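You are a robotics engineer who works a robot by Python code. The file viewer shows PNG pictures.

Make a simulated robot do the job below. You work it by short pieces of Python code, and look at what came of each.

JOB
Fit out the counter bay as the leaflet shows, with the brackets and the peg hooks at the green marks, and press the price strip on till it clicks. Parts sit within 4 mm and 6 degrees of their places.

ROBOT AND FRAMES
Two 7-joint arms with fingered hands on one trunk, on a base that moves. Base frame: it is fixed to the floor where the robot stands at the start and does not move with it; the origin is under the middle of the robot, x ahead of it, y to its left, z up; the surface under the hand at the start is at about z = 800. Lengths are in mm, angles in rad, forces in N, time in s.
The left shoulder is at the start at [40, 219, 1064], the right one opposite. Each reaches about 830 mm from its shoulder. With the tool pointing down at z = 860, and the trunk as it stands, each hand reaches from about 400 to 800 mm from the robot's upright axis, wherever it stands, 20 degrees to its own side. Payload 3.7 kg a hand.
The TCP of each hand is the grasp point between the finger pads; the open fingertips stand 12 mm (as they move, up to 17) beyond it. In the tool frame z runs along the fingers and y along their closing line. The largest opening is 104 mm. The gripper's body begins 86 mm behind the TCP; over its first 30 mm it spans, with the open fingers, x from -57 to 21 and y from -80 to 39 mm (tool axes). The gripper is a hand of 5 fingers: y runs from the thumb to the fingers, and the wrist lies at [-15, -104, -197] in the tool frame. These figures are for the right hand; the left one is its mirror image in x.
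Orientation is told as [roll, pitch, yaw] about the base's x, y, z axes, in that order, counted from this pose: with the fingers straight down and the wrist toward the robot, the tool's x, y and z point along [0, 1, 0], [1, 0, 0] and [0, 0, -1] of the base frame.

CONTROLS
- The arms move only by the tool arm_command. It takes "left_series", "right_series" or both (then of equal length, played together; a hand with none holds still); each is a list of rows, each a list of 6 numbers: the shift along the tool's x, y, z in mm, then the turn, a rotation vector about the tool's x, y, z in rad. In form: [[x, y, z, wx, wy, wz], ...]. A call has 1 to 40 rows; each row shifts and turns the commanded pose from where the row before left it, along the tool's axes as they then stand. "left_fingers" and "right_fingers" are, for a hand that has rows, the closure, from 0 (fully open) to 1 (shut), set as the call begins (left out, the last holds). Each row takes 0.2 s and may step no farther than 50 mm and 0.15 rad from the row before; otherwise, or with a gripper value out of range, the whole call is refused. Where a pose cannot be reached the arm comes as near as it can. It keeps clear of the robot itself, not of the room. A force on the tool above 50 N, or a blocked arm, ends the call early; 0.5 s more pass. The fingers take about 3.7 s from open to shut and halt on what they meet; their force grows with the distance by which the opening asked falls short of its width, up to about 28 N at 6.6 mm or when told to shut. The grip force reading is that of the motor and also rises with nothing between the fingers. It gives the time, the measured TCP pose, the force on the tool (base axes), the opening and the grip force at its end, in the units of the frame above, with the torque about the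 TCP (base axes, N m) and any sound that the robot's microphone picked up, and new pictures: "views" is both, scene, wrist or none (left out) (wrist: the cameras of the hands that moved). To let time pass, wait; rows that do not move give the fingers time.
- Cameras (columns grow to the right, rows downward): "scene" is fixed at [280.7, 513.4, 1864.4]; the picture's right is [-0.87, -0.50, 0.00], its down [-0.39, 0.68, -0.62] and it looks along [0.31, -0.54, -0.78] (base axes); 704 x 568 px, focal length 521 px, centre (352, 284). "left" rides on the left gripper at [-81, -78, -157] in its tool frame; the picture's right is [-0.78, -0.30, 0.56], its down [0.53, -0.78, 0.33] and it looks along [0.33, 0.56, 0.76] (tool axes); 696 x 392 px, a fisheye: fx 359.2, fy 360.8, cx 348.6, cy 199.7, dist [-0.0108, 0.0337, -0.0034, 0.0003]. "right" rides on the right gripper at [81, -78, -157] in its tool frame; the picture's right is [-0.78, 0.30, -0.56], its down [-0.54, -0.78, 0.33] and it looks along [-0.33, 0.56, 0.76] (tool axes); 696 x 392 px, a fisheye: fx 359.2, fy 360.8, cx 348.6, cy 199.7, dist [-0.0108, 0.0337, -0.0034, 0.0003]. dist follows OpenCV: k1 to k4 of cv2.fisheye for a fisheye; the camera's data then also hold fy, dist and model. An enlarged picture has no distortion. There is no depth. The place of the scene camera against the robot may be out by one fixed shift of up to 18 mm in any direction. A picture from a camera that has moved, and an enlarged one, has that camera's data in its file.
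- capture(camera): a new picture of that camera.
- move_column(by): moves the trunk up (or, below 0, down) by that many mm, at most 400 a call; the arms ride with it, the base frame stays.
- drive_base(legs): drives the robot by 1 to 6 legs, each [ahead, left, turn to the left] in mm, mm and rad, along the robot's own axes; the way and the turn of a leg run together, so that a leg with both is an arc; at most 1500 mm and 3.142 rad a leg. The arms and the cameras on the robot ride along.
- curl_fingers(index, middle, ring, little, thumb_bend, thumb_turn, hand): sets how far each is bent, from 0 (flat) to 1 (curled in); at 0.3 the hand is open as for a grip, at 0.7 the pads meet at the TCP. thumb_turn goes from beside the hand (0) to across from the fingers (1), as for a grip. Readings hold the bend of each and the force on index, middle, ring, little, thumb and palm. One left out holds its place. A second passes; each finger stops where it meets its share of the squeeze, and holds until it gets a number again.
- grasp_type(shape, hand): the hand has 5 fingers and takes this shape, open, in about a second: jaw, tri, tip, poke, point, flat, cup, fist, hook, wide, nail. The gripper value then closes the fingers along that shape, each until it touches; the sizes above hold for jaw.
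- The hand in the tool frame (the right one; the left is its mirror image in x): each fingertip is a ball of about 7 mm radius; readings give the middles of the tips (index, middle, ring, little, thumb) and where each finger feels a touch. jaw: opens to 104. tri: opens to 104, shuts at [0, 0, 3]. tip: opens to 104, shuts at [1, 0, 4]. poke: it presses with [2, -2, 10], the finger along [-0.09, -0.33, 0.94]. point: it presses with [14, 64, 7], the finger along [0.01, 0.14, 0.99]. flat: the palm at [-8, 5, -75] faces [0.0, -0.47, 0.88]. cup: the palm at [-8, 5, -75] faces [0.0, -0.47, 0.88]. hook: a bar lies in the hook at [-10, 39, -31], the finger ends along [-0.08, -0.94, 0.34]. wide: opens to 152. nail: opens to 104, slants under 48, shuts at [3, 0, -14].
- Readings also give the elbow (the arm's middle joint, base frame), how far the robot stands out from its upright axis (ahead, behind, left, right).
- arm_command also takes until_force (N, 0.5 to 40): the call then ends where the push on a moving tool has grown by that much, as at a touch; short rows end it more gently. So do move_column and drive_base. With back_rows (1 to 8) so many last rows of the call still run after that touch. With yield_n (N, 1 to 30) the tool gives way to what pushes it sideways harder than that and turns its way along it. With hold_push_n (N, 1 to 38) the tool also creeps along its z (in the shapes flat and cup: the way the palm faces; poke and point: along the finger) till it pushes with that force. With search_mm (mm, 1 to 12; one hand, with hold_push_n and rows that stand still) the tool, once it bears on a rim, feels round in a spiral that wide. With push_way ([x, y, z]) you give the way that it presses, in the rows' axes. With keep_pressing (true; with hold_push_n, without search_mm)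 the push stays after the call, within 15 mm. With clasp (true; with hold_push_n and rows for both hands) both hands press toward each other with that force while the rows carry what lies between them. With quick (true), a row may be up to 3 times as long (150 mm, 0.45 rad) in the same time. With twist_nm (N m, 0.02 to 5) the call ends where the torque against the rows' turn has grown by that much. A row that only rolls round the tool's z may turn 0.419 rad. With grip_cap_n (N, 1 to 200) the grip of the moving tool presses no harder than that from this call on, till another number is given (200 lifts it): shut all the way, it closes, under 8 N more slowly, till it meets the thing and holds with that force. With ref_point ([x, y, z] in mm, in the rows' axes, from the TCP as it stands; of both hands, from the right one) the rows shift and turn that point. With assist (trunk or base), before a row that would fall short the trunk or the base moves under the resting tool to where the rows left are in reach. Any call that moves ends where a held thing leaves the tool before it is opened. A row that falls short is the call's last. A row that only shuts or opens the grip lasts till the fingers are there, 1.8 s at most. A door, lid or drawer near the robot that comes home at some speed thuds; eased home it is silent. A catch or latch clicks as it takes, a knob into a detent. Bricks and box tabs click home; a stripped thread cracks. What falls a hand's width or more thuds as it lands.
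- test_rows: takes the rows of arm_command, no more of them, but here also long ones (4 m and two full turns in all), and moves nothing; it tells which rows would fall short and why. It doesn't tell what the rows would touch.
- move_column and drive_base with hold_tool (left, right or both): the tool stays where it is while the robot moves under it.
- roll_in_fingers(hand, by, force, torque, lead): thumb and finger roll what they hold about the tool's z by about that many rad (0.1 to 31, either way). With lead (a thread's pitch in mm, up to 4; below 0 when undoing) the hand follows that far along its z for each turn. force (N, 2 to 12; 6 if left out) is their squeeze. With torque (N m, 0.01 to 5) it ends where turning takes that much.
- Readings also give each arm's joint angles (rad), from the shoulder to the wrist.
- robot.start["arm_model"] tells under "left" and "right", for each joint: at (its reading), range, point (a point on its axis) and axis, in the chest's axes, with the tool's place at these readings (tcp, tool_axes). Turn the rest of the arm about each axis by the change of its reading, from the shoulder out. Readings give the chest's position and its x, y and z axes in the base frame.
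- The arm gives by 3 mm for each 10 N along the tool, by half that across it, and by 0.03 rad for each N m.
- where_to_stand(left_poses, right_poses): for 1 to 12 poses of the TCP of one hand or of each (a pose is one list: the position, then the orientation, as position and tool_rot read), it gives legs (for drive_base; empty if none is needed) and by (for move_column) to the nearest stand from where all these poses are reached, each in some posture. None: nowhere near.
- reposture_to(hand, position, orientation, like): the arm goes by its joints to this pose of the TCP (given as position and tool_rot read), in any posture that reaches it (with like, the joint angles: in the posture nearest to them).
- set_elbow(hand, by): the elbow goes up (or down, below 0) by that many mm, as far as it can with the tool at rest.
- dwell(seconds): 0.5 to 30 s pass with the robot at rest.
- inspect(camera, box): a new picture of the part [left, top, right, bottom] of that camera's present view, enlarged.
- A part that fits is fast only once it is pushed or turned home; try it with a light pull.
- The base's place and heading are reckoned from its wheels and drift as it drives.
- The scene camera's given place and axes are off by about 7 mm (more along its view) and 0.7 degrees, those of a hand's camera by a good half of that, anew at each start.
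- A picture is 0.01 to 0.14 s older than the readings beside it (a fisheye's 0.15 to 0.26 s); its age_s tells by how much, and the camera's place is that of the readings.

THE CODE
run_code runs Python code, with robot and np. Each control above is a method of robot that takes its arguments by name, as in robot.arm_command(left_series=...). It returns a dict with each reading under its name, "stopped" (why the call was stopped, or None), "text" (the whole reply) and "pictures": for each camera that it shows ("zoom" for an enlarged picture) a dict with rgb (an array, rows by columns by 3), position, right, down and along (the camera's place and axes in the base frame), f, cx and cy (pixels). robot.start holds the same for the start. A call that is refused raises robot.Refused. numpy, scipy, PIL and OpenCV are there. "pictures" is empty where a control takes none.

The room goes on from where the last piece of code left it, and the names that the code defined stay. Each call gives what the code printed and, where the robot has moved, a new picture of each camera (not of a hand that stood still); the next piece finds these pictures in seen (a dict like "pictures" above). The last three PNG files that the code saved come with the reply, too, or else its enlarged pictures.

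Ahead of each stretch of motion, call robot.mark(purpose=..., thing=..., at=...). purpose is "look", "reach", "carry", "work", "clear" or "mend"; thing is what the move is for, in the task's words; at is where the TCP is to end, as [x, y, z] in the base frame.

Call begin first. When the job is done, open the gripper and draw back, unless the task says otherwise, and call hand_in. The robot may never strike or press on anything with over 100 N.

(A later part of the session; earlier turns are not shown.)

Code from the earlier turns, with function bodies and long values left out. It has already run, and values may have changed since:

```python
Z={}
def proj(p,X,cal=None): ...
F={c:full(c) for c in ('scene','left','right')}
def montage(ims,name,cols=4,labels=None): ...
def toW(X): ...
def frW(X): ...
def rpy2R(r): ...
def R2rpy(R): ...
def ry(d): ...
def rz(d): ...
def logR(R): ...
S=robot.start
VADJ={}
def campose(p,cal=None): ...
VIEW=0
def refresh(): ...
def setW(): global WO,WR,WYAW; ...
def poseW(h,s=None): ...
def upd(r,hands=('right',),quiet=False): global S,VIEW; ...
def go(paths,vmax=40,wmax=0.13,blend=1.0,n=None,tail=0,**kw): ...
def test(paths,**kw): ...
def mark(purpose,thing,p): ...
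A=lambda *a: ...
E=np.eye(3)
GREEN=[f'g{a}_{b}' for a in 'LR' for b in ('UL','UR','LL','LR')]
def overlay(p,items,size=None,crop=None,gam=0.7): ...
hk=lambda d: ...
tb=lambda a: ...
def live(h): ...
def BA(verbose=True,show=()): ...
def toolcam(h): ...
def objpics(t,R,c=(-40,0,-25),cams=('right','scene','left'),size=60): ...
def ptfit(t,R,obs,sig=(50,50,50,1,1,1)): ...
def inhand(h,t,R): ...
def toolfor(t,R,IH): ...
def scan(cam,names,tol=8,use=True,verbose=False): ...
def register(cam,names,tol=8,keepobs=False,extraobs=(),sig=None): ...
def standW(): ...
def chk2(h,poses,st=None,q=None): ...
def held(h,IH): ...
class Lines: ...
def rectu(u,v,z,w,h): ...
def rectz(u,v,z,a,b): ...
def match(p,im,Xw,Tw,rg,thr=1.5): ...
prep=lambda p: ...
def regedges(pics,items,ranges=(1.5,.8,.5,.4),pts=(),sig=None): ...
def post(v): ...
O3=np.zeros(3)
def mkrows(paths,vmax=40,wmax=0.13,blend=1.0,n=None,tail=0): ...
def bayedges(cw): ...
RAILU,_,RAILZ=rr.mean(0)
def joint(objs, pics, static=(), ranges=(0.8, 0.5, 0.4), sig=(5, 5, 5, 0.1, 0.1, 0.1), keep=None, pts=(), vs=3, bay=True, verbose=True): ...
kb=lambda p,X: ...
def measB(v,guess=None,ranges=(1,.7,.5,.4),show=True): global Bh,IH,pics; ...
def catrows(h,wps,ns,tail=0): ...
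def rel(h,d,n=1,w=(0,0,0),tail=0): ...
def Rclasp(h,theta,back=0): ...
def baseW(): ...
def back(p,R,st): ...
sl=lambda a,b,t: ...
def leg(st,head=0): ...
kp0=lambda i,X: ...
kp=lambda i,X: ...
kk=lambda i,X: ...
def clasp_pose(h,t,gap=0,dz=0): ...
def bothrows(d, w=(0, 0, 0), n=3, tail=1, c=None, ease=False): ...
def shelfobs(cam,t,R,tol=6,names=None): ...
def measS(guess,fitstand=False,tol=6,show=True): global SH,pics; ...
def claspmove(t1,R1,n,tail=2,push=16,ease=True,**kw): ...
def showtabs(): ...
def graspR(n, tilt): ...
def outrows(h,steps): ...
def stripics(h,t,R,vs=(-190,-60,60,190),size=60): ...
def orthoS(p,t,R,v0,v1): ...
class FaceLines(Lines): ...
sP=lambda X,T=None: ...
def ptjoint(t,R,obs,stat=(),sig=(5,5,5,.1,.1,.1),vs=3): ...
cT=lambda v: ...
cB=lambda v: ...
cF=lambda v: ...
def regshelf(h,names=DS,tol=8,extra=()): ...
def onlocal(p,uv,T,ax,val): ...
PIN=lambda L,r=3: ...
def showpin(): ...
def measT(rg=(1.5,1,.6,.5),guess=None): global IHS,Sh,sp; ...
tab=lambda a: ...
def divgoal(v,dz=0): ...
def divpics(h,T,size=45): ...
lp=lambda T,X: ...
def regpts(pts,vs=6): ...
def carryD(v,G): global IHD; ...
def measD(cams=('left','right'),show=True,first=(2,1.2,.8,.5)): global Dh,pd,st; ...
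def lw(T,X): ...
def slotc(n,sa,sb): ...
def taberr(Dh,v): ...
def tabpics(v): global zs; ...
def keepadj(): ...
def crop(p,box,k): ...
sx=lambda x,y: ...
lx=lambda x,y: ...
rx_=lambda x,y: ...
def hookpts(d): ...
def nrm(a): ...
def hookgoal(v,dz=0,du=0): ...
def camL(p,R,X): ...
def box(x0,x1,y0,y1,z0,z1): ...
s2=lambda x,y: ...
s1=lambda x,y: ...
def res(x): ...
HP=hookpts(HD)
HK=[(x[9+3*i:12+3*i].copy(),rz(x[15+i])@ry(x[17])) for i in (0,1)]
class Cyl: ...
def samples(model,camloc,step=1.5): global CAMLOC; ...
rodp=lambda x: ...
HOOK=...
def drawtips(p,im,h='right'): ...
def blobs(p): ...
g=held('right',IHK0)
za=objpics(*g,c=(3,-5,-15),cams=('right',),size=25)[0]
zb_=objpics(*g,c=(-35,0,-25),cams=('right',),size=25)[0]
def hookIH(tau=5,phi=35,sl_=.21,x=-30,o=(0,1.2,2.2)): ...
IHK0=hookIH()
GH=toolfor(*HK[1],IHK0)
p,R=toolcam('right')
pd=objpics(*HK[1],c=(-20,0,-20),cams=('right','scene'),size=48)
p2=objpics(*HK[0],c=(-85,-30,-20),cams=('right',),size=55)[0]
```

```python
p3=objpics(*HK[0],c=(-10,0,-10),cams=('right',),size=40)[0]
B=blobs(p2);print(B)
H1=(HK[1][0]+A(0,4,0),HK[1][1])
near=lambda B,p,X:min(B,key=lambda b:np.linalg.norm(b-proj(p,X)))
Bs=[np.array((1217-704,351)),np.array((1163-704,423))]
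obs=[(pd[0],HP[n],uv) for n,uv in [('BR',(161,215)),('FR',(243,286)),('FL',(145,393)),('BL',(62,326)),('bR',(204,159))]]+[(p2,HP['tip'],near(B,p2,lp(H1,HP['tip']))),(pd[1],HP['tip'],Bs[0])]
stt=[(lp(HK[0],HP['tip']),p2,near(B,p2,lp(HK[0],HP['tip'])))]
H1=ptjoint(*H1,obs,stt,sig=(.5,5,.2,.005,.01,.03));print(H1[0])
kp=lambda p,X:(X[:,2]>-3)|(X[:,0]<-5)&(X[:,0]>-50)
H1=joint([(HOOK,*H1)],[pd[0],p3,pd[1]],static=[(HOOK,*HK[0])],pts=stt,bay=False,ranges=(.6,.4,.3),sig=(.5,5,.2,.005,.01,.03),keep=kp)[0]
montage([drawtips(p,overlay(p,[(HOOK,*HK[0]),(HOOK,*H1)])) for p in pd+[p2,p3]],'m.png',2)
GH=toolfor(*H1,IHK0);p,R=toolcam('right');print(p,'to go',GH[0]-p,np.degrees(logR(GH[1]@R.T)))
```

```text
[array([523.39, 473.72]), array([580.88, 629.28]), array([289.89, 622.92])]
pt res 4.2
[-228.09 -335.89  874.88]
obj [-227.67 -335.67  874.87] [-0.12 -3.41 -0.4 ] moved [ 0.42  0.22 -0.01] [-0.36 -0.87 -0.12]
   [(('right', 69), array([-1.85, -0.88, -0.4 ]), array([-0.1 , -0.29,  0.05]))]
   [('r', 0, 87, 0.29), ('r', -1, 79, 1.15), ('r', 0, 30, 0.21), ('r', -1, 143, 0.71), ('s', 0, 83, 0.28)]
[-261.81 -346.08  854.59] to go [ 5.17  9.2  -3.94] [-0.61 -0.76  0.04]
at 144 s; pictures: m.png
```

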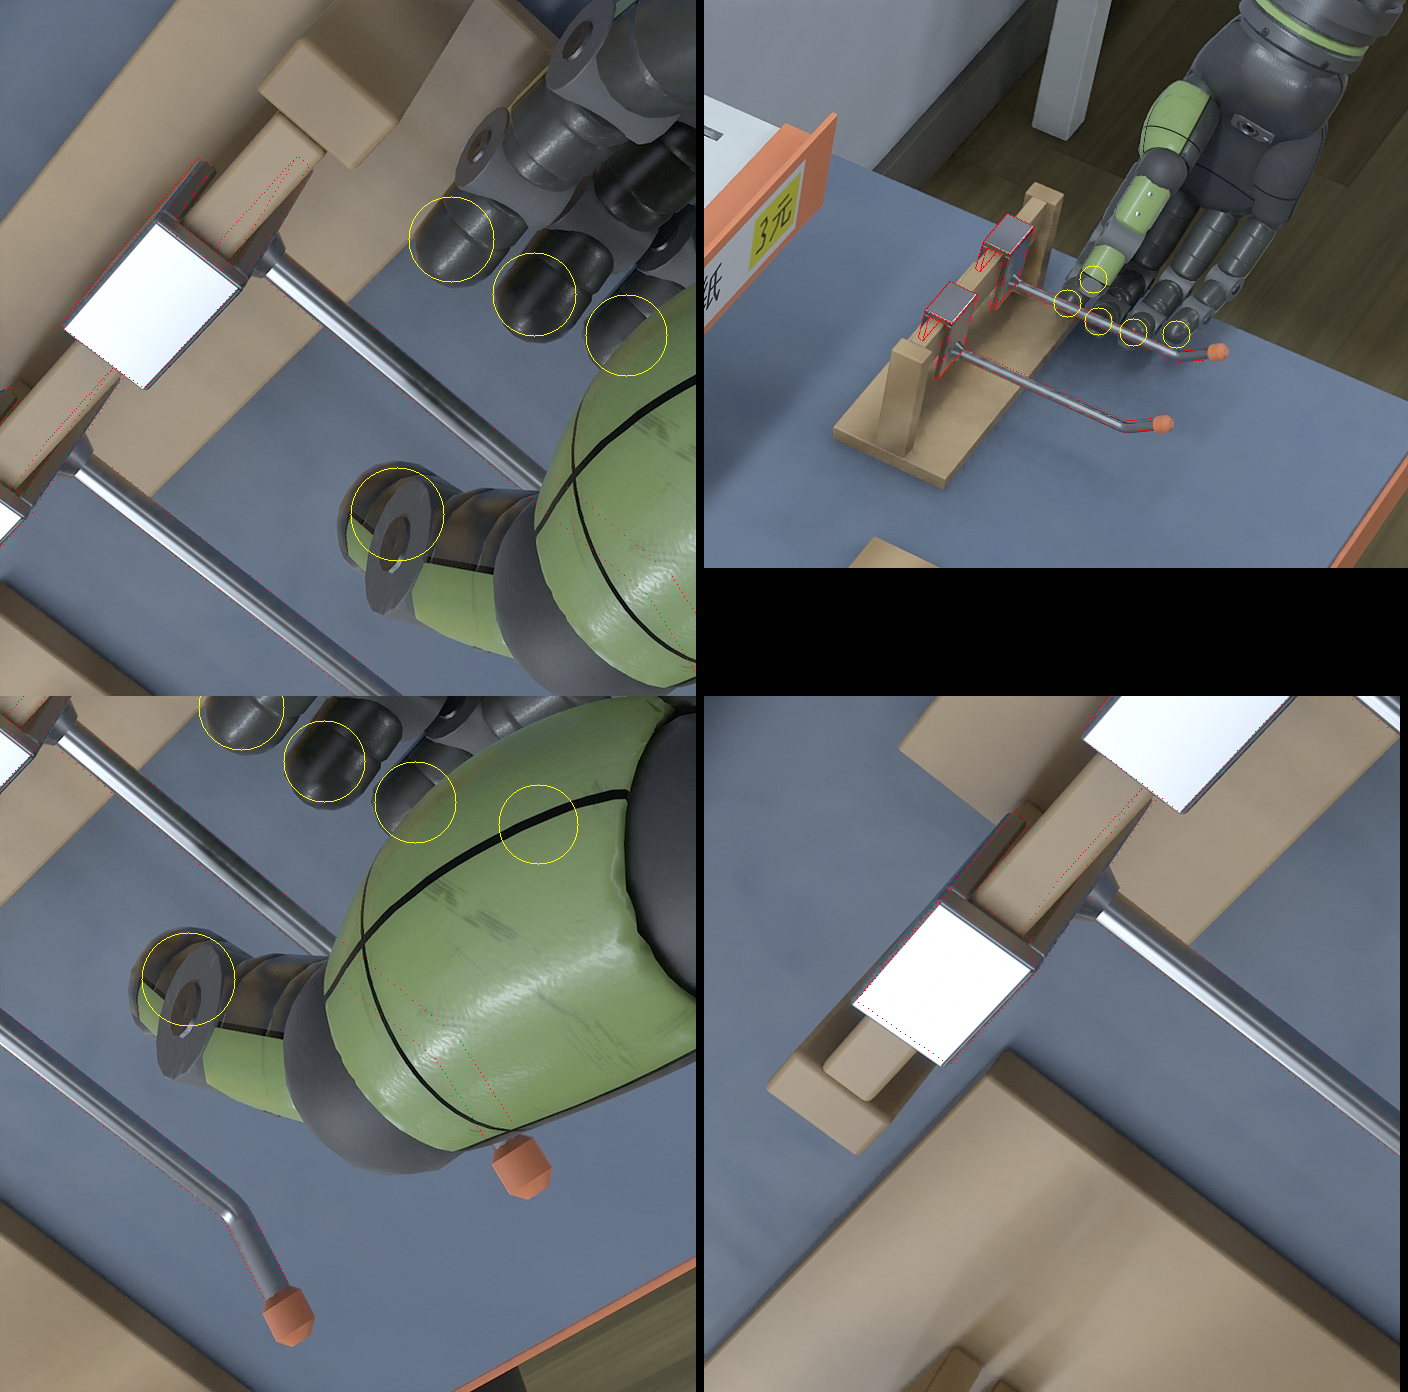

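```python
mark('mend','peg hook',GH[0])
upd(robot.arm_command(right_series=catrows('right',[GH],[2]),right_fingers=0.84),['right'])
upd(robot.arm_command(right_series=[[0.]*6]*4,right_fingers=1.0,grip_cap_n=16),['right'])
print(S['right_fingertips'],S['right_touch'])
keepadj()
pd=objpics(*H1,c=(-20,0,-20),cams=('right','scene'),size=48);p2=objpics(*HK[0],c=(-85,-30,-20),cams=('right',),size=55)[0];p3=objpics(*HK[0],c=(-10,0,-10),cams=('right',),size=40)[0]
za=objpics(*H1,c=(5,-5,-8),cams=('right',),size=22)[0]
montage([overlay(p,[(HOOK,*HK[0]),(HOOK,*H1)]) for p in pd+[p2]]+[crop(za,(0,0,696,696),1)],'m.png',2)
```

```text
t 145.1 stopped: None ["right joints allow a turn about the tool's z of: [1.571, -0.524]"]
  right W [-261.68 -339.75  850.61] rpy [ 26.43  58.06 -65.99] F [ 0.51 -0.06 -0.2 ] T [-0.01 -0.   -0.04] w 20.0 grip 13.8 [0.0, 0.0, 0.0, 0.1, 0.1, 0.0] q [ 0.91  1.3  -1.4   1.56  1.86 -0.82  1.51]
t 147.5 stopped: None ["right joints allow a turn about the tool's z of: [1.571, -0.524]"]
  right W [-261.78 -339.76  850.41] rpy [ 26.43  58.06 -65.99] F [-2.05  0.52 -0.4 ] T [ 0.    0.   -0.04] w 6.3 grip 15.9 [6.1, 4.6, 0.1, 0.0, 10.9, 0.0] q [ 0.91  1.29 -1.4   1.56  1.86 -0.82  1.51]
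[[6.5, 9.4, 2.2], [-11.0, 5.1, 3.4], [-27.5, 4.1, 1.4], [-43.1, 5.9, -11.0], [1.1, -5.3, 1.0]] [[7.4, 6.3, 2.0], [-8.7, 1.2, -0.6], None, None, [0.1, -0.4, -0.3]]
at 148 s; pictures: scene, right, m.png
```

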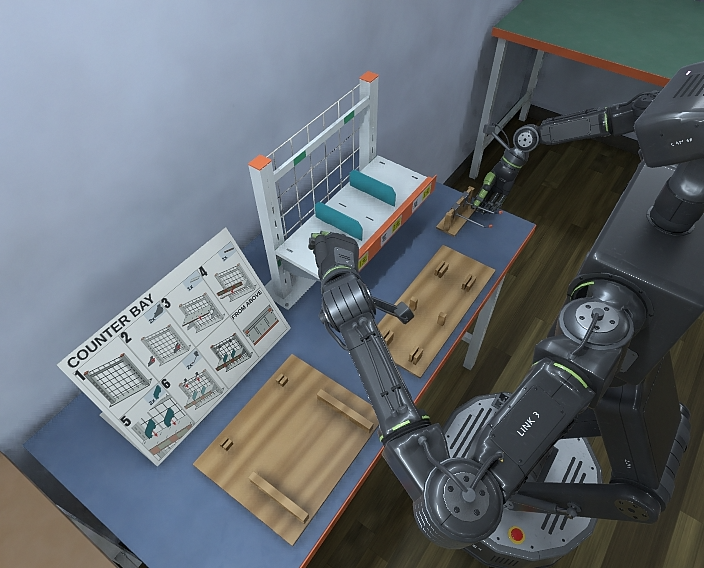

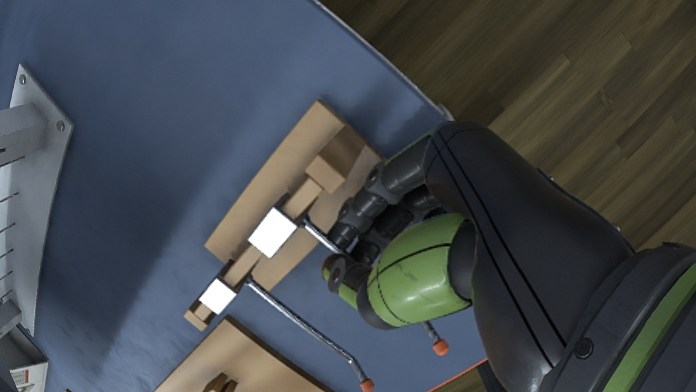

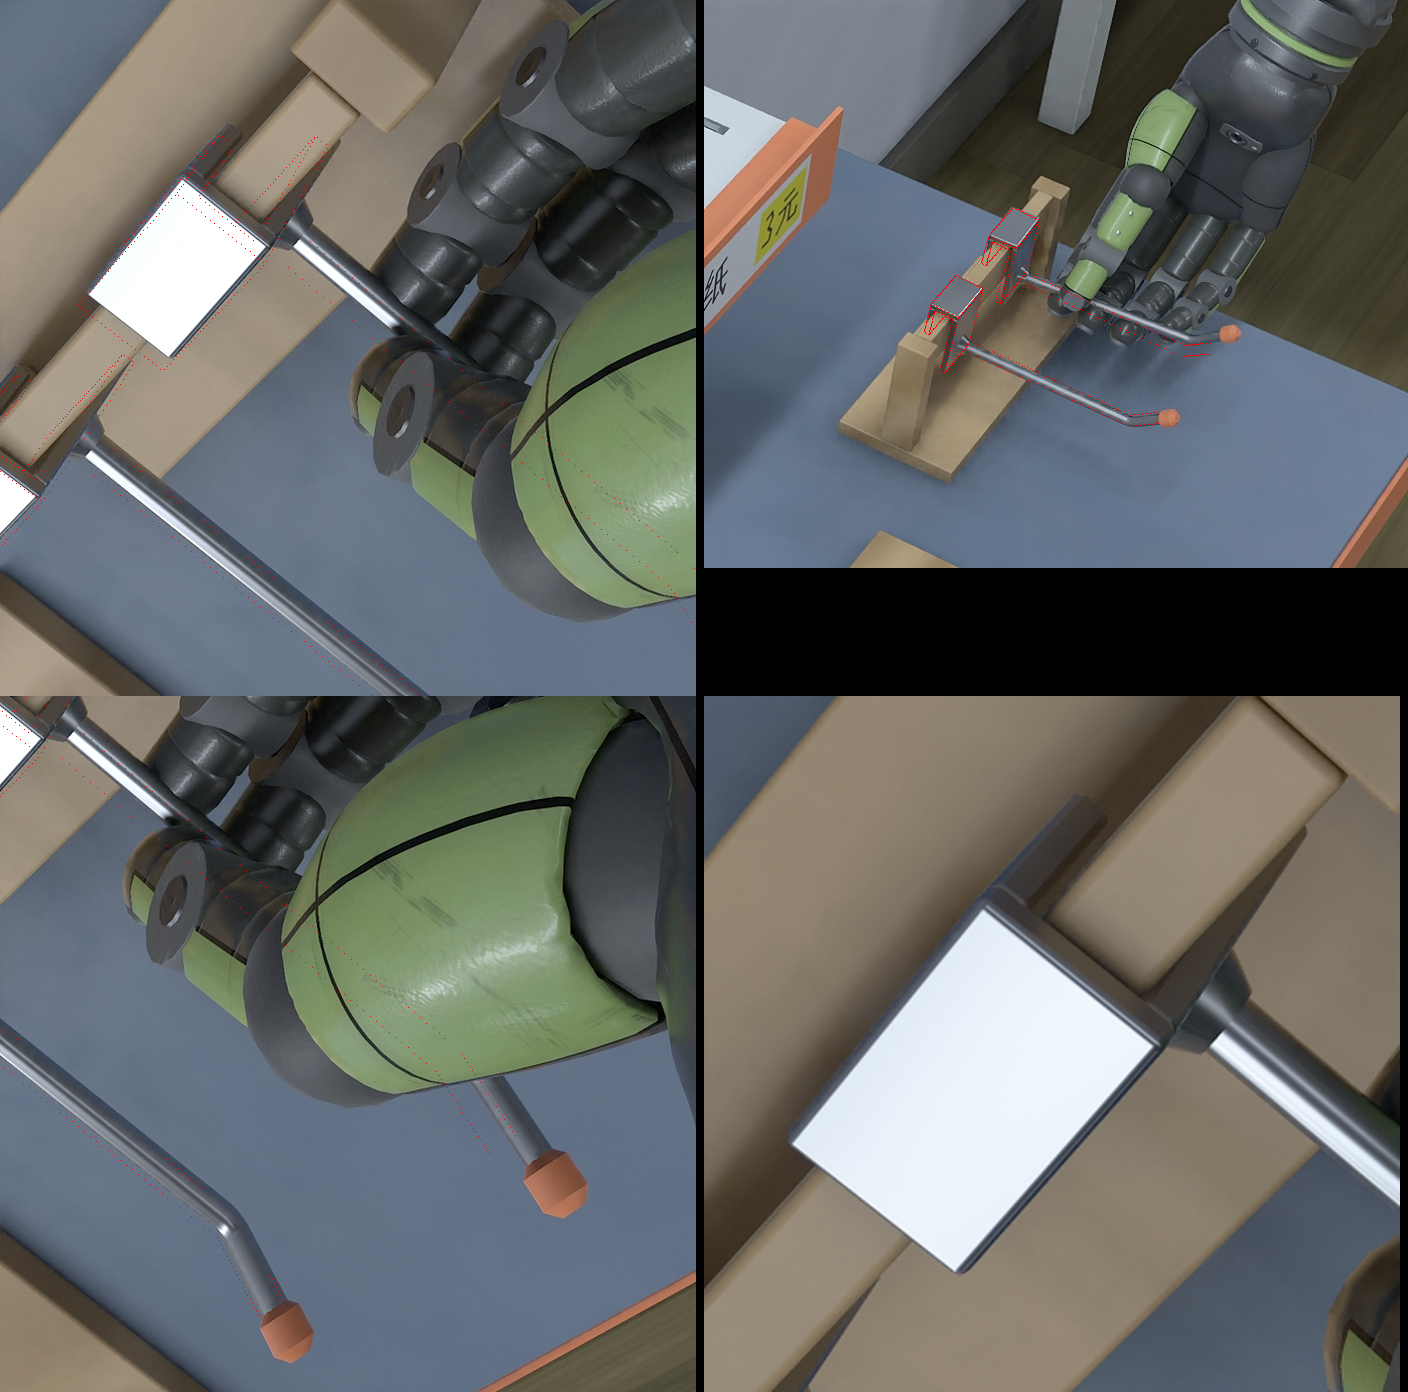

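```python
B=blobs(p2);Bs=blobs(pd[1]);print(B,Bs)
obs=[(za,HP[n],(x_-700,y_-696)) for n,x_,y_ in [('BR',985,897),('FR',1169,1043),('FL',963,1279),('BL',784,1141),('bR',1079,793)]]+[(p2,HP['tip'],near(B,p2,lp(H1,HP['tip']))),(pd[1],HP['tip'],(1230-704,333))]
obs=[(p_,X,np.array(uv,float)-(A(4,0) if p_ is za else 0)) for p_,X,uv in obs]
stt=[(lp(HK[0],HP['tip']),p2,near(B,p2,lp(HK[0],HP['tip'])))]
joint([],[p3,p2],static=[(HOOK,*HK[0])],pts=stt,bay=False,ranges=(1,.6,.4))
H2=ptfit(*H1,obs,sig=(1,3,1,.05,.1,.1))
H2=joint([(HOOK,*H2)],[pd[0],za,p3,pd[1]],static=[(HOOK,*HK[0])],pts=stt,bay=False,ranges=(.4,.3),sig=(1,1,1,.03,.01,.01),keep=kp)[0]
montage([overlay(p,[(HOOK,*HK[0]),(HOOK,*H2)]) for p in pd+[p2,za]],'m.png',2)
print(inhand('right',*H2)[1][:,0],IHK0[1][:,0])
```

```text
[array([557.55, 490.73]), array([592.54, 637.32]), array([288.36, 638.59])] [array([ 69.  , 185.82]), array([525.56, 334.11]), array([464.81, 418.48]), array([670.81, 520.04])]
   [(('right', 71), array([-2.28,  0.72,  0.07]), array([ 0.01, -0.29,  0.01]))]
   [('r', -1, 142, 0.7), ('r', -1, 54, 0.41)]
pt res [ 0.2 -0.3 -0.1  0.3 -1.4 -0.8  1.8  1.4 -0.2 -0.3 -0.2  0.  -0.1 -0.5]
obj [-227.74 -337.53  876.06] [-0.49 -0.48  1.53] moved [-0.01  0.33 -0.19] [-1.63  0.35  0.15]
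   [(('right', 71), array([-2.52,  0.5 ,  0.08]), array([-0.06, -0.24, -0.04]))]
   [('r', 0, 77, 0.26), ('r', -1, 93, 0.69), ('r', 0, 66, 0.3), ('r', -1, 9, 2.03), ('r', 0, 20, 0.16), ('r', -1, 147, 0.8), ('s', 0, 80, 0.53)]
[0.97 0.2  0.12] [0.98 0.17 0.07]
at 148 s; pictures: m.png
```

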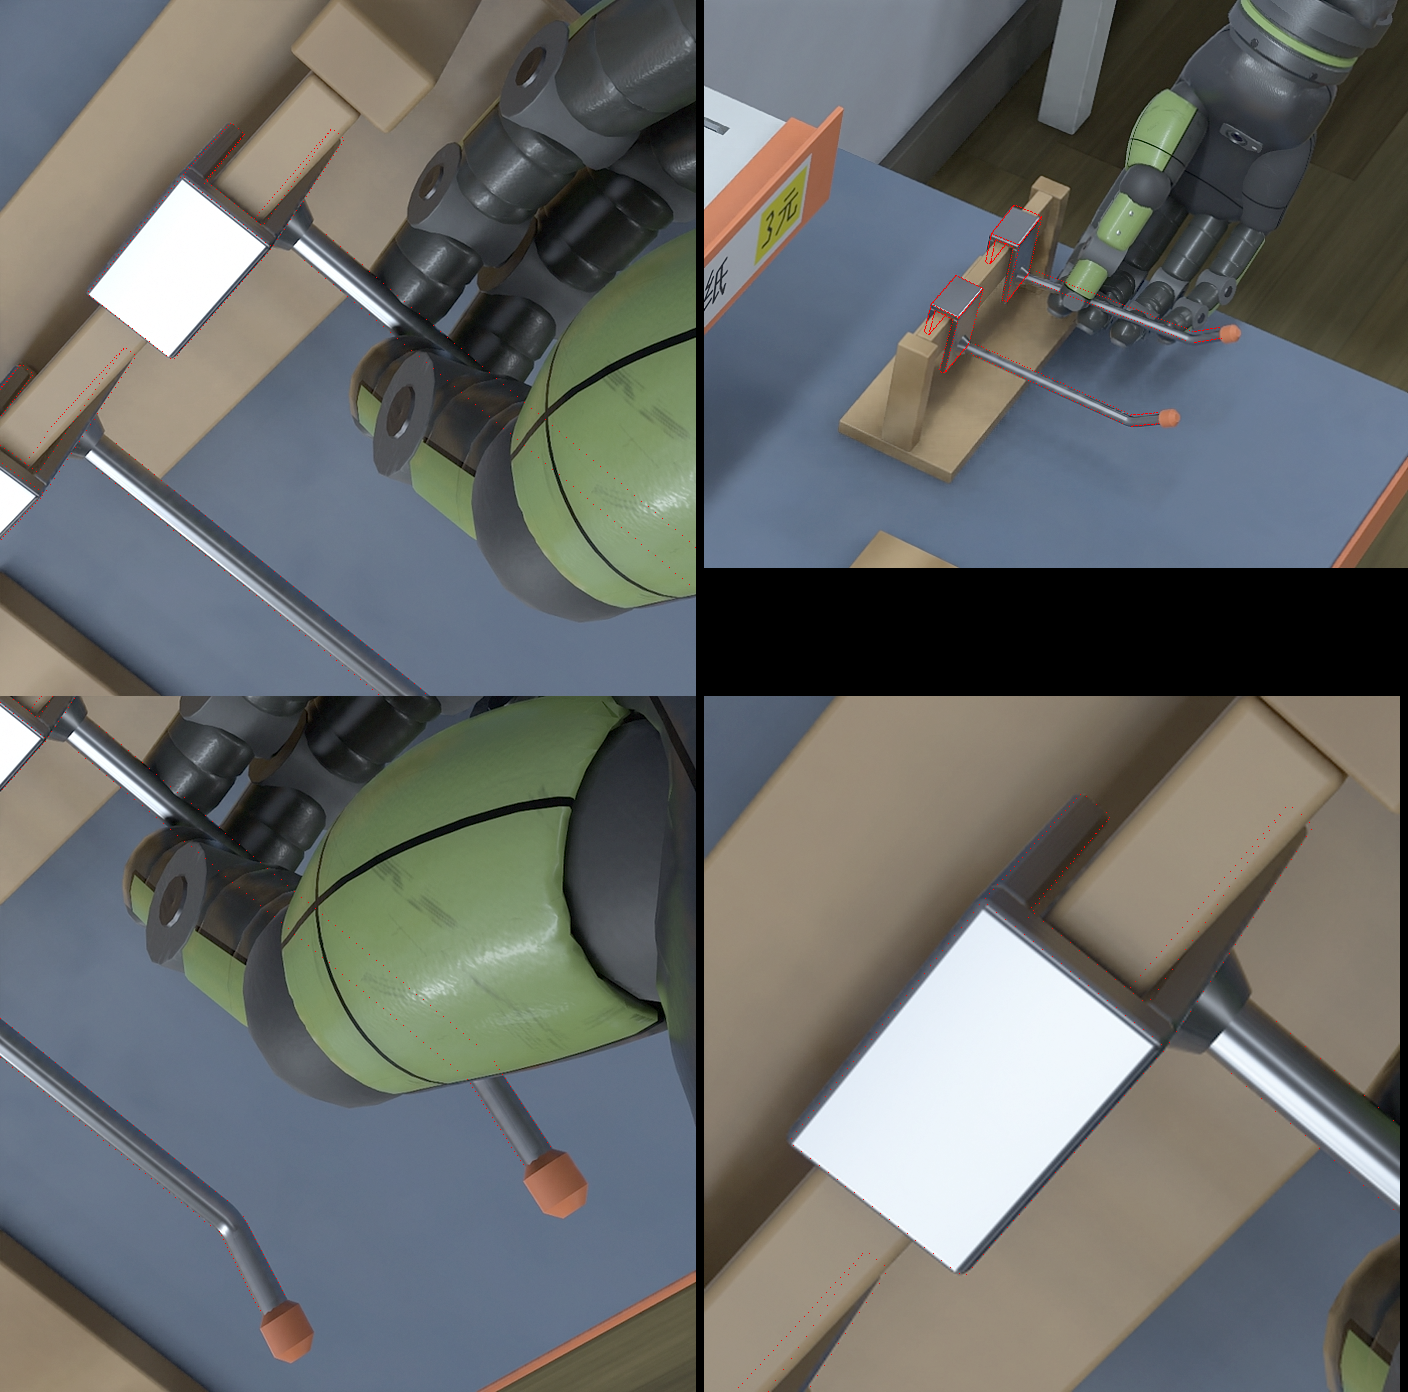

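```python
p,R=toolcam('right');c=lw(H2,(7,0,-10));Q=rz(-2.5)@ry(-1.5)
T1=(c+Q@(p-c)+A(-0.9,0,1.5),Q@R);print(T1[0]-p)
mark('carry','peg hook',toolfor(*hookgoal(90),IHK0)[0])
upd(robot.arm_command(right_series=catrows('right',[T1],[2],tail=2)),['right'])
print(S['right_fingertips'],S['right_touch'])
IHK=(lambda:None)
IHK=((H2[0]-p)@R,R.T@H2[1])
keepadj();g=held('right',IHK)
za=objpics(*H1,c=(5,-5,-8),cams=('right',),size=22)[0];zs_=objpics(*H1,c=(-20,0,-20),cams=('scene',),size=48)[0]
montage([crop(za,(0,0,696,696),1),overlay(zs_,[(HOOK,*H1)])],'m.png',2)
```

```text
[-0.44  1.6   0.53]
t 148.5 stopped: stopped in row 4 (right hand): the held thing left the tool; the commanded pose is now the measured one ["right joints allow a turn about the tool's z of: [1.571, -0.524]", 'stopped in row 4 (right hand): the held thing left the tool; the commanded pose is now the measured one']
  right W [-260.58 -337.16  850.21] rpy [ 29.41  57.37 -65.88] F [-0.61  0.05 -0.3 ] T [-0.02  0.02 -0.01] w 0.0 grip 6.0 [0.1, 0.1, 0.1, 0.1, 0.1, 0.0] q [ 0.89  1.32 -1.4   1.6   1.84 -0.76  1.56]
[[6.3, 11.6, 3.4], [-11.2, 3.2, 4.0], [-26.8, 3.5, 0.4], [-43.1, 5.9, -11.0], [1.3, -4.9, 2.6]] [[7.4, 6.3, 2.0], [-8.7, 1.2, -0.6], None, None, [0.1, -0.4, -0.3]]
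at 149 s; pictures: scene, right, m.png
```

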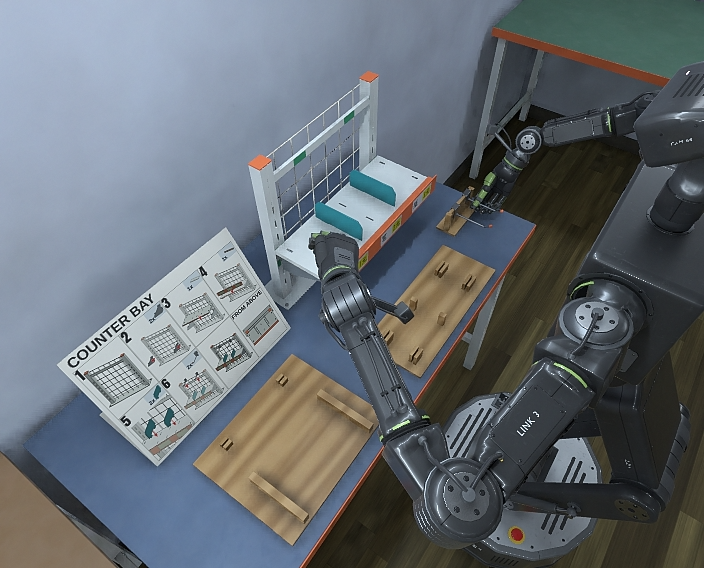

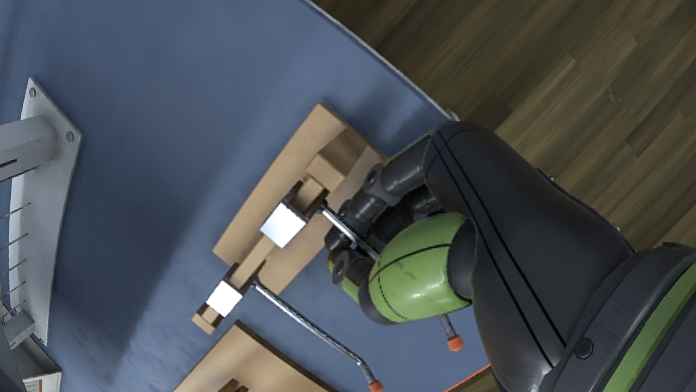

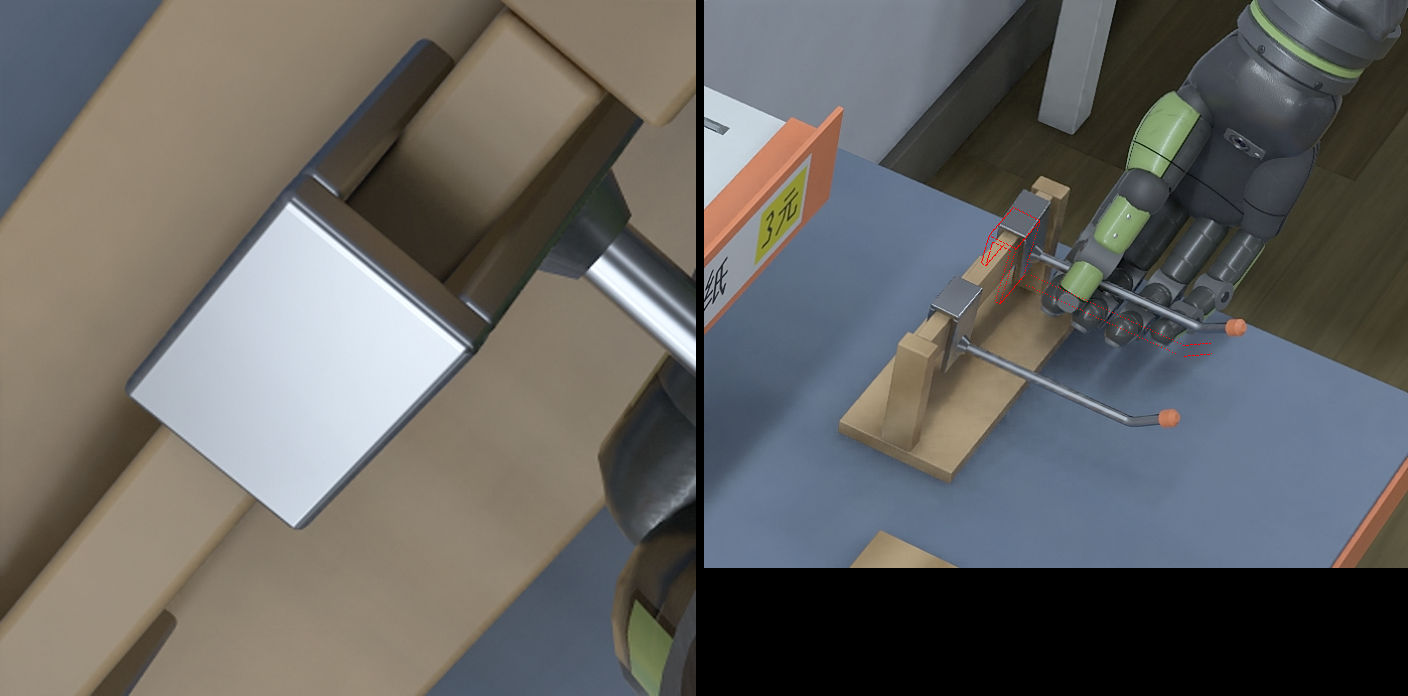

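```python
def rayW(p,uv):
    c,Rc=campose(p);d=Rc@A((uv[0]-p['cx'])/p['f'],(uv[1]-p['cy'])/p['f'],1);return toW(c),WR.T@d
def hit(p,uv,ax,val):
    c,d=rayW(p,uv);return c+d*(val-c[ax])/d[ax]
print('bar end',hit(pd[0],(312,72),2,872.3),hit(pd[0],(360,114),2,872.3))
print('post top',[hit(pd[0],uv,2,876).round(1) for uv in [(290,44),(388,133),(435,83)]])
print('post in scene',[hit(Z['hks'],(180+a/3,120+b/3),2,876).round(1) for a,b in [(433,56),(517,97),(549,62),(463,22)]])
# finger joints in tool frame from the picture of view 71
c,Rc=campose(pd[0]);Ff=F['right']
pt,Rt=H2[0]-H2[1]@IHK[1].T@IHK[0],H2[1]@IHK[1].T
for nm,uv,xs in [('DIP',(431,180),(15,16.5,18)),('PIP',(529,67),(17.5,19,20.5))]:
    c,d=rayW(pd[0],uv);c=(c-pt)@Rt;d=d@Rt
    print(nm,[(c+d*(x_-c[0])/d[0]).round(1) for x_ in xs])
register('left',GREEN)
zr=objpics(O3,E,c=(15,-120,1195),cams=('left','scene'),size=50)+objpics(O3,E,c=(15,70,1195),cams=('left','scene'),size=50)
montage([p['rgb'] for p in zr],'m.png',2)
```

```text
bar end [-216.68 -369.48  872.3 ] [-224.38 -369.47  872.3 ]
post top [array([-212.6, -372.1,  876. ]), array([-228.1, -371.7,  876. ]), array([-228.1, -380.5,  876. ])]
post in scene [array([-213.5, -365.4,  876. ]), array([-228.9, -364.3,  876. ]), array([-229.2, -374.6,  876. ]), array([-213.7, -375.3,  876. ])]
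DIP [array([ 15. ,  18.3, -11.5]), array([ 16.5,  15.9, -15. ]), array([ 18. ,  13.6, -18.5])]
PIP [array([ 17.5,  27. , -34.8]), array([ 19. ,  24.3, -37.9]), array([ 20.5,  21.6, -40.9])]
reg left ['gL_LL'] [-0.84  1.25 -0.03] [-0.24 -0.14  0.07] max res px 0.11
at 149 s; pictures: m.png
```

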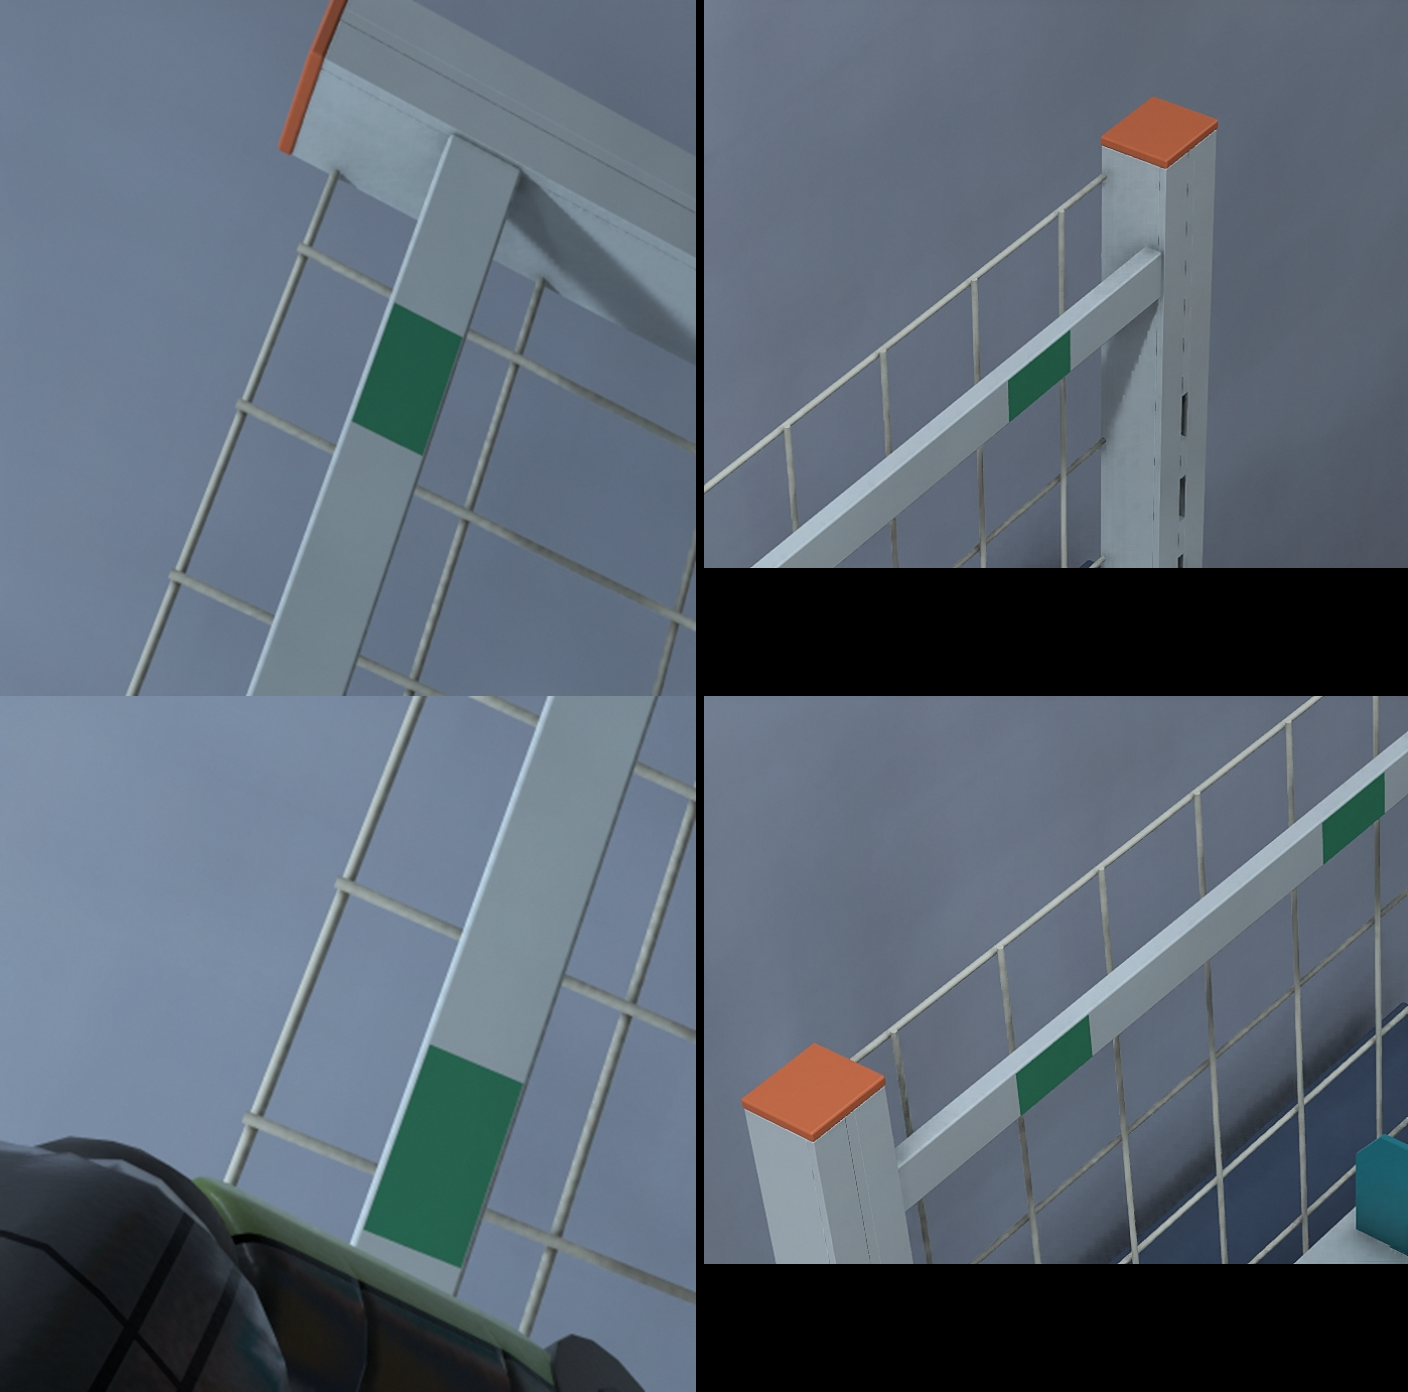

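```python
gm=lambda v,sv,sz:frW(A(RAILU,v+20*sv,RAILZ+8.9*sz))
Lp=[(gm(-90,-1,1),zr[0],(396,303)),(gm(-90,-1,-1),zr[0],(462,337)),(gm(-90,1,-1),zr[0],(423,455)),(gm(-90,1,1),zr[0],(352,421)),(gm(90,-1,1),zr[2],(430,349)),(gm(90,-1,-1),zr[2],(523,387)),(gm(90,1,-1),zr[2],(461,572)),(gm(90,1,1),zr[2],(363,535))]
Lp=[(X,p_,np.array(uv)) for X,p_,uv in Lp]
regpts(Lp)
stl=regshelf('left',['hLF','hLB','d2F','hRF'],extra=Lp)
for p_,uv in [(zr[1],(366,331)),(zr[1],(366,371)),(zr[1],(305,421)),(zr[1],(304,381)),(zr[3],(385,319)),(zr[3],(388,360)),(zr[3],(316,419)),(zr[3],(312,379))]: print(hit(p_,uv,0,RAILU).round(1),end=' ')
def tri2(*ob):
    M=np.zeros((3,3));b=np.zeros(3)
    for p_,uv in ob:
        c,d=rayW(p_,uv);d=nrm(d);P=E-np.outer(d,d);M+=P;b+=P@c
    return np.linalg.solve(M,b)
print()
for a,b in [((299,248),(356,210)),((237,404),(270,279)),((170,575),(179,351)),((337,172),(400,176)),((454,134),(457,255))]: print(tri2((zr[0],a),(zr[1],b)).round(1))
print('rail top',hit(zr[2],(423,346),0,RAILU),'bottom',hit(zr[2],(528,389),0,RAILU),'back',hit(zr[1],(444,249),2,1187))
```

```text
regpts [-2.39  0.86  3.89] [-0.17 -0.02  0.22] [-0.9 -0.2  0.7  0.4 -0.1  0.3  0.7 -0.3  0.  -0.3 -0.1  0.7 -0.5  0.5  0.3 -1.1]
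regshelf left ['hLF', 'hLB', 'd2F', 'hRF'] [-1.85 -3.48 -1.04] [-0.77  0.04 -0.  ] 2.07
[   1.1 -110.2 1185.7] [   1.1 -110.  1168.4] [   1.1  -70.1 1168.7] [   1.1  -70.1 1186. ] [   1.1   69.5 1185.8] [   1.1   70.  1168.4] [   1.1  110.2 1168.8] [   1.1  109.8 1185.8] 
[  27.5 -140.7 1211.7]
[  26.7  -84.1 1212. ]
[  26.4  -27.9 1212. ]
[  29.1 -172.7 1209.8]
[   1.2 -171.4 1186.3]
rail top [   1.11   69.87 1187.32] bottom [   1.11   69.59 1167.07] back [   7.01 -171.26 1187.  ]
at 149 s; pictures: 1315_zoom.png, 1316_zoom.png, 1317_zoom.png
```

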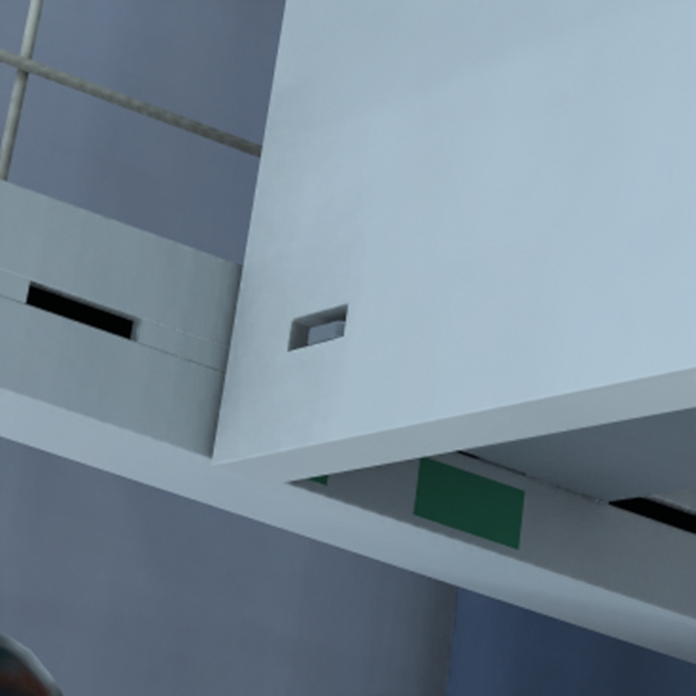

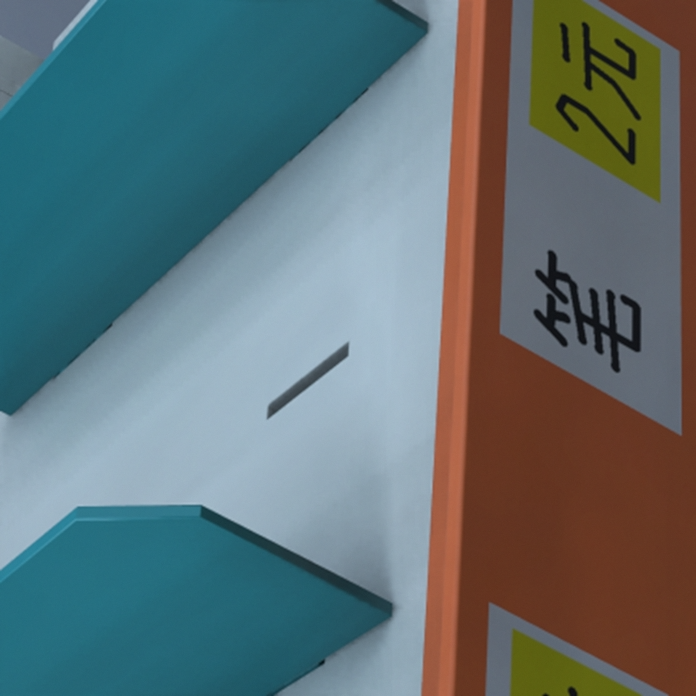

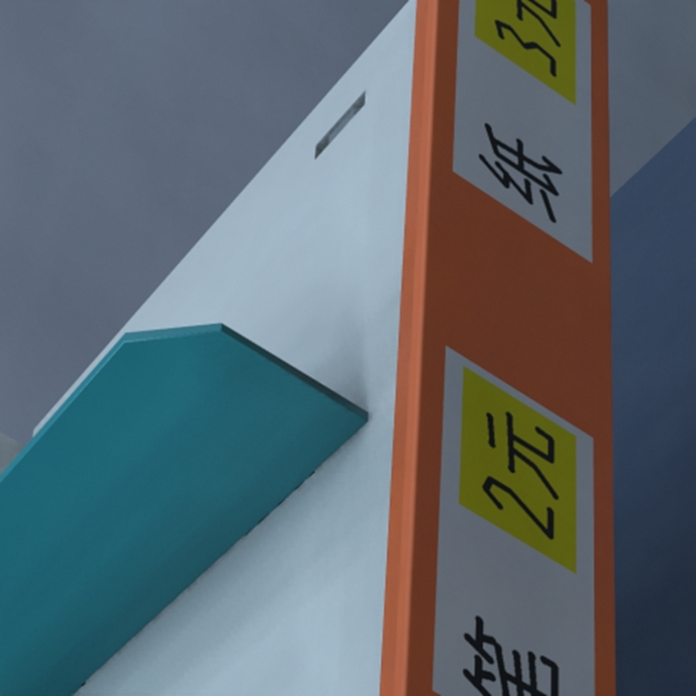

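```python
RS=rz(6)@ry(-20)@rpy2R(np.zeros(3));print(RS.round(2),np.degrees(R2rpy(RS)))
PS=A(-232,-341,912)
p,R=poseW('right');VADJ.pop(('right',VIEW),None)
path=[(p+A(-10,-30,20),R),(A(-268,-372,915),sl(R,RS,.3)),(A(-245,-352,925),sl(R,RS,.8)),(PS,RS)]
chk2('right',path+[(A(-232,-341,863),RS),(A(-232,-280,863),RS),(A(-5,-90,1212),RS),(A(-5,90,1212),RS)])
test({'right':path})
```

```text
[[-0.1   0.93  0.34]
 [ 0.99  0.1   0.04]
 [ 0.    0.34 -0.94]] [  0. -20.   6.]
[-271. -367.  870.] [ 0.76  1.38 -1.21  1.58  1.89 -0.83  1.47] err 0.0 0.000 margin 0.93 elbow [-599. -521. 1175.] wrist [-337. -487. 1047.]
[-268. -372.  915.] [ 0.79  1.48 -1.14  1.82  1.48 -0.79  1.39] err 0.0 0.000 margin 0.69 elbow [-619. -527. 1201.] wrist [-352. -452. 1107.]
[-245. -352.  925.] [ 0.7   1.48 -1.13  2.06  0.58 -0.61  1.33] err 0.0 0.000 margin 0.45 elbow [-622. -527. 1197.] wrist [-385. -386. 1096.]
[-232. -341.  912.] [ 0.57  1.43 -1.09  2.06  0.11 -0.53  1.36] err 0.0 0.000 margin 0.45 elbow [-617. -524. 1180.] wrist [-395. -373. 1062.]
[-232. -341.  863.] [ 0.42  1.33 -1.04  1.96 -0.08 -0.49  1.46] err 0.0 0.000 margin 0.56 elbow [-612. -517. 1148.] wrist [-395. -373. 1013.]
[-232. -280.  863.] [ 0.42  1.2  -1.01  2.04 -0.05 -0.69  1.35] err 0.0 0.000 margin 0.47 elbow [-596. -502. 1112.] wrist [-395. -312. 1013.]
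[  -5.  -90. 1212.] [ 1.56  0.36 -1.08  1.27  0.76 -1.26  0.71] err 0.0 0.000 margin 0.74 elbow [-354. -310. 1235.] wrist [-168. -122. 1362.]
[  -5.   90. 1212.] [ 1.71 -0.12 -1.27  0.83  0.74 -1.19  0.88] err 0.0 0.000 margin 0.28 elbow [-347. -158. 1276.] wrist [-168.   58. 1362.]
every row is in reach
right fingertips at the last pose, as now bent (base frame): [[585.0, -589.0, 912.0], [577.0, -607.0, 909.0], [576.0, -623.0, 912.0], [575.0, -639.0, 925.0], [568.0, -595.0, 908.0]]
at 149 s; pictures: scene
```

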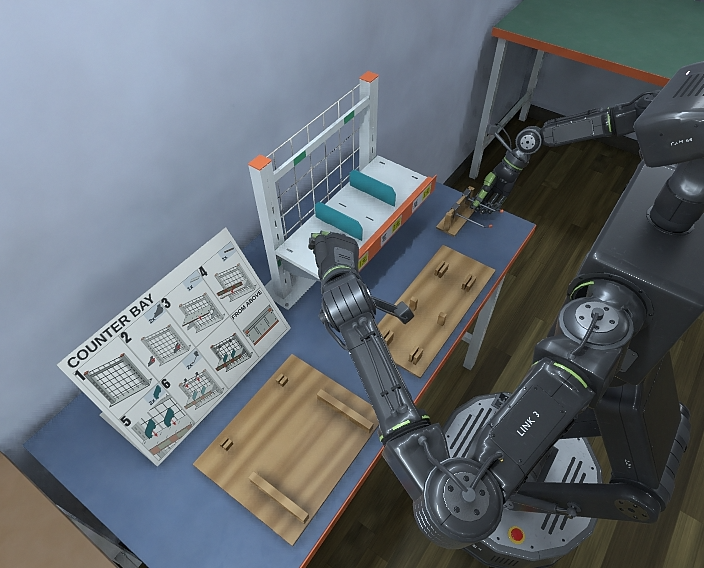

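```python
mark('mend','peg hook',PS)
upd(robot.arm_command(right_series=[[0.]*6],right_fingers=0.6,grip_cap_n=200),['right'])
assert S['right_width']>20
go({'right':path},vmax=30,wmax=0.14,blend=0.8)
upd(robot.curl_fingers(index=0.48,middle=0.48,ring=1.0,little=1.0,thumb_bend=0.78,thumb_turn=1.0,hand='right'),['right'])
print(S['right_fingertips'],S['right_bend'])
refresh()
pd=objpics(*H1,c=(0,0,15),cams=('right','scene'),size=60)
montage([drawtips(p,overlay(p,[(HOOK,*HK[0]),(HOOK,*H1)])) for p in pd],'m.png',2)
```

```text
t 149.7 stopped: None ["right joints allow a turn about the tool's z of: [1.571, -0.524]"]
  right W [-260.88 -337.18  850.11] rpy [ 29.41  57.37 -65.88] F [-0.12 -0.91  0.4 ] T [0.03 0.02 0.04] w 40.5 grip 0.1 [0.0, 0.1, 0.0, 0.0, 0.1, 0.0] q [ 0.89  1.32 -1.4   1.6   1.84 -0.76  1.56]
t 153.7 stopped: None ["right joints allow a turn about the tool's z of: [2.269, -0.175]"]
  right W [-232.62 -340.55  913.81] rpy [  0.07 -20.22   6.08] F [-0.01 -1.   -1.1 ] T [-0.01 -0.01  0.04] w 40.6 grip 0.0 [0.1, 0.1, 0.1, 0.1, 0.0, 0.1] q [ 0.8   1.45 -1.34  2.07  0.07 -0.53  1.43]
   err [-0.62  0.45  1.81] [ 0.09 -0.21  0.1 ]
t 155.0 stopped: None []
  right W [-231.35 -341.35  913.01] rpy [  0.07 -20.22   5.97] F [-0.14  0.49 -0.4 ] T [ 0.02  0.03 -0.01] w 14.7 grip 0.0 [0.0, 0.0, 0.0, 0.0, 0.0, 0.0] q [ 0.8   1.44 -1.34  2.07  0.07 -0.53  1.42]
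[[6.0, 36.1, 3.9], [-11.5, 36.7, 4.4], [-24.9, -14.0, -22.1], [-35.0, -10.9, -27.1], [3.1, 7.3, -3.0]] [0.48, 0.48, 0.81, 0.8, 0.77, 1.0]
at 155 s; pictures: scene, right, m.png
```

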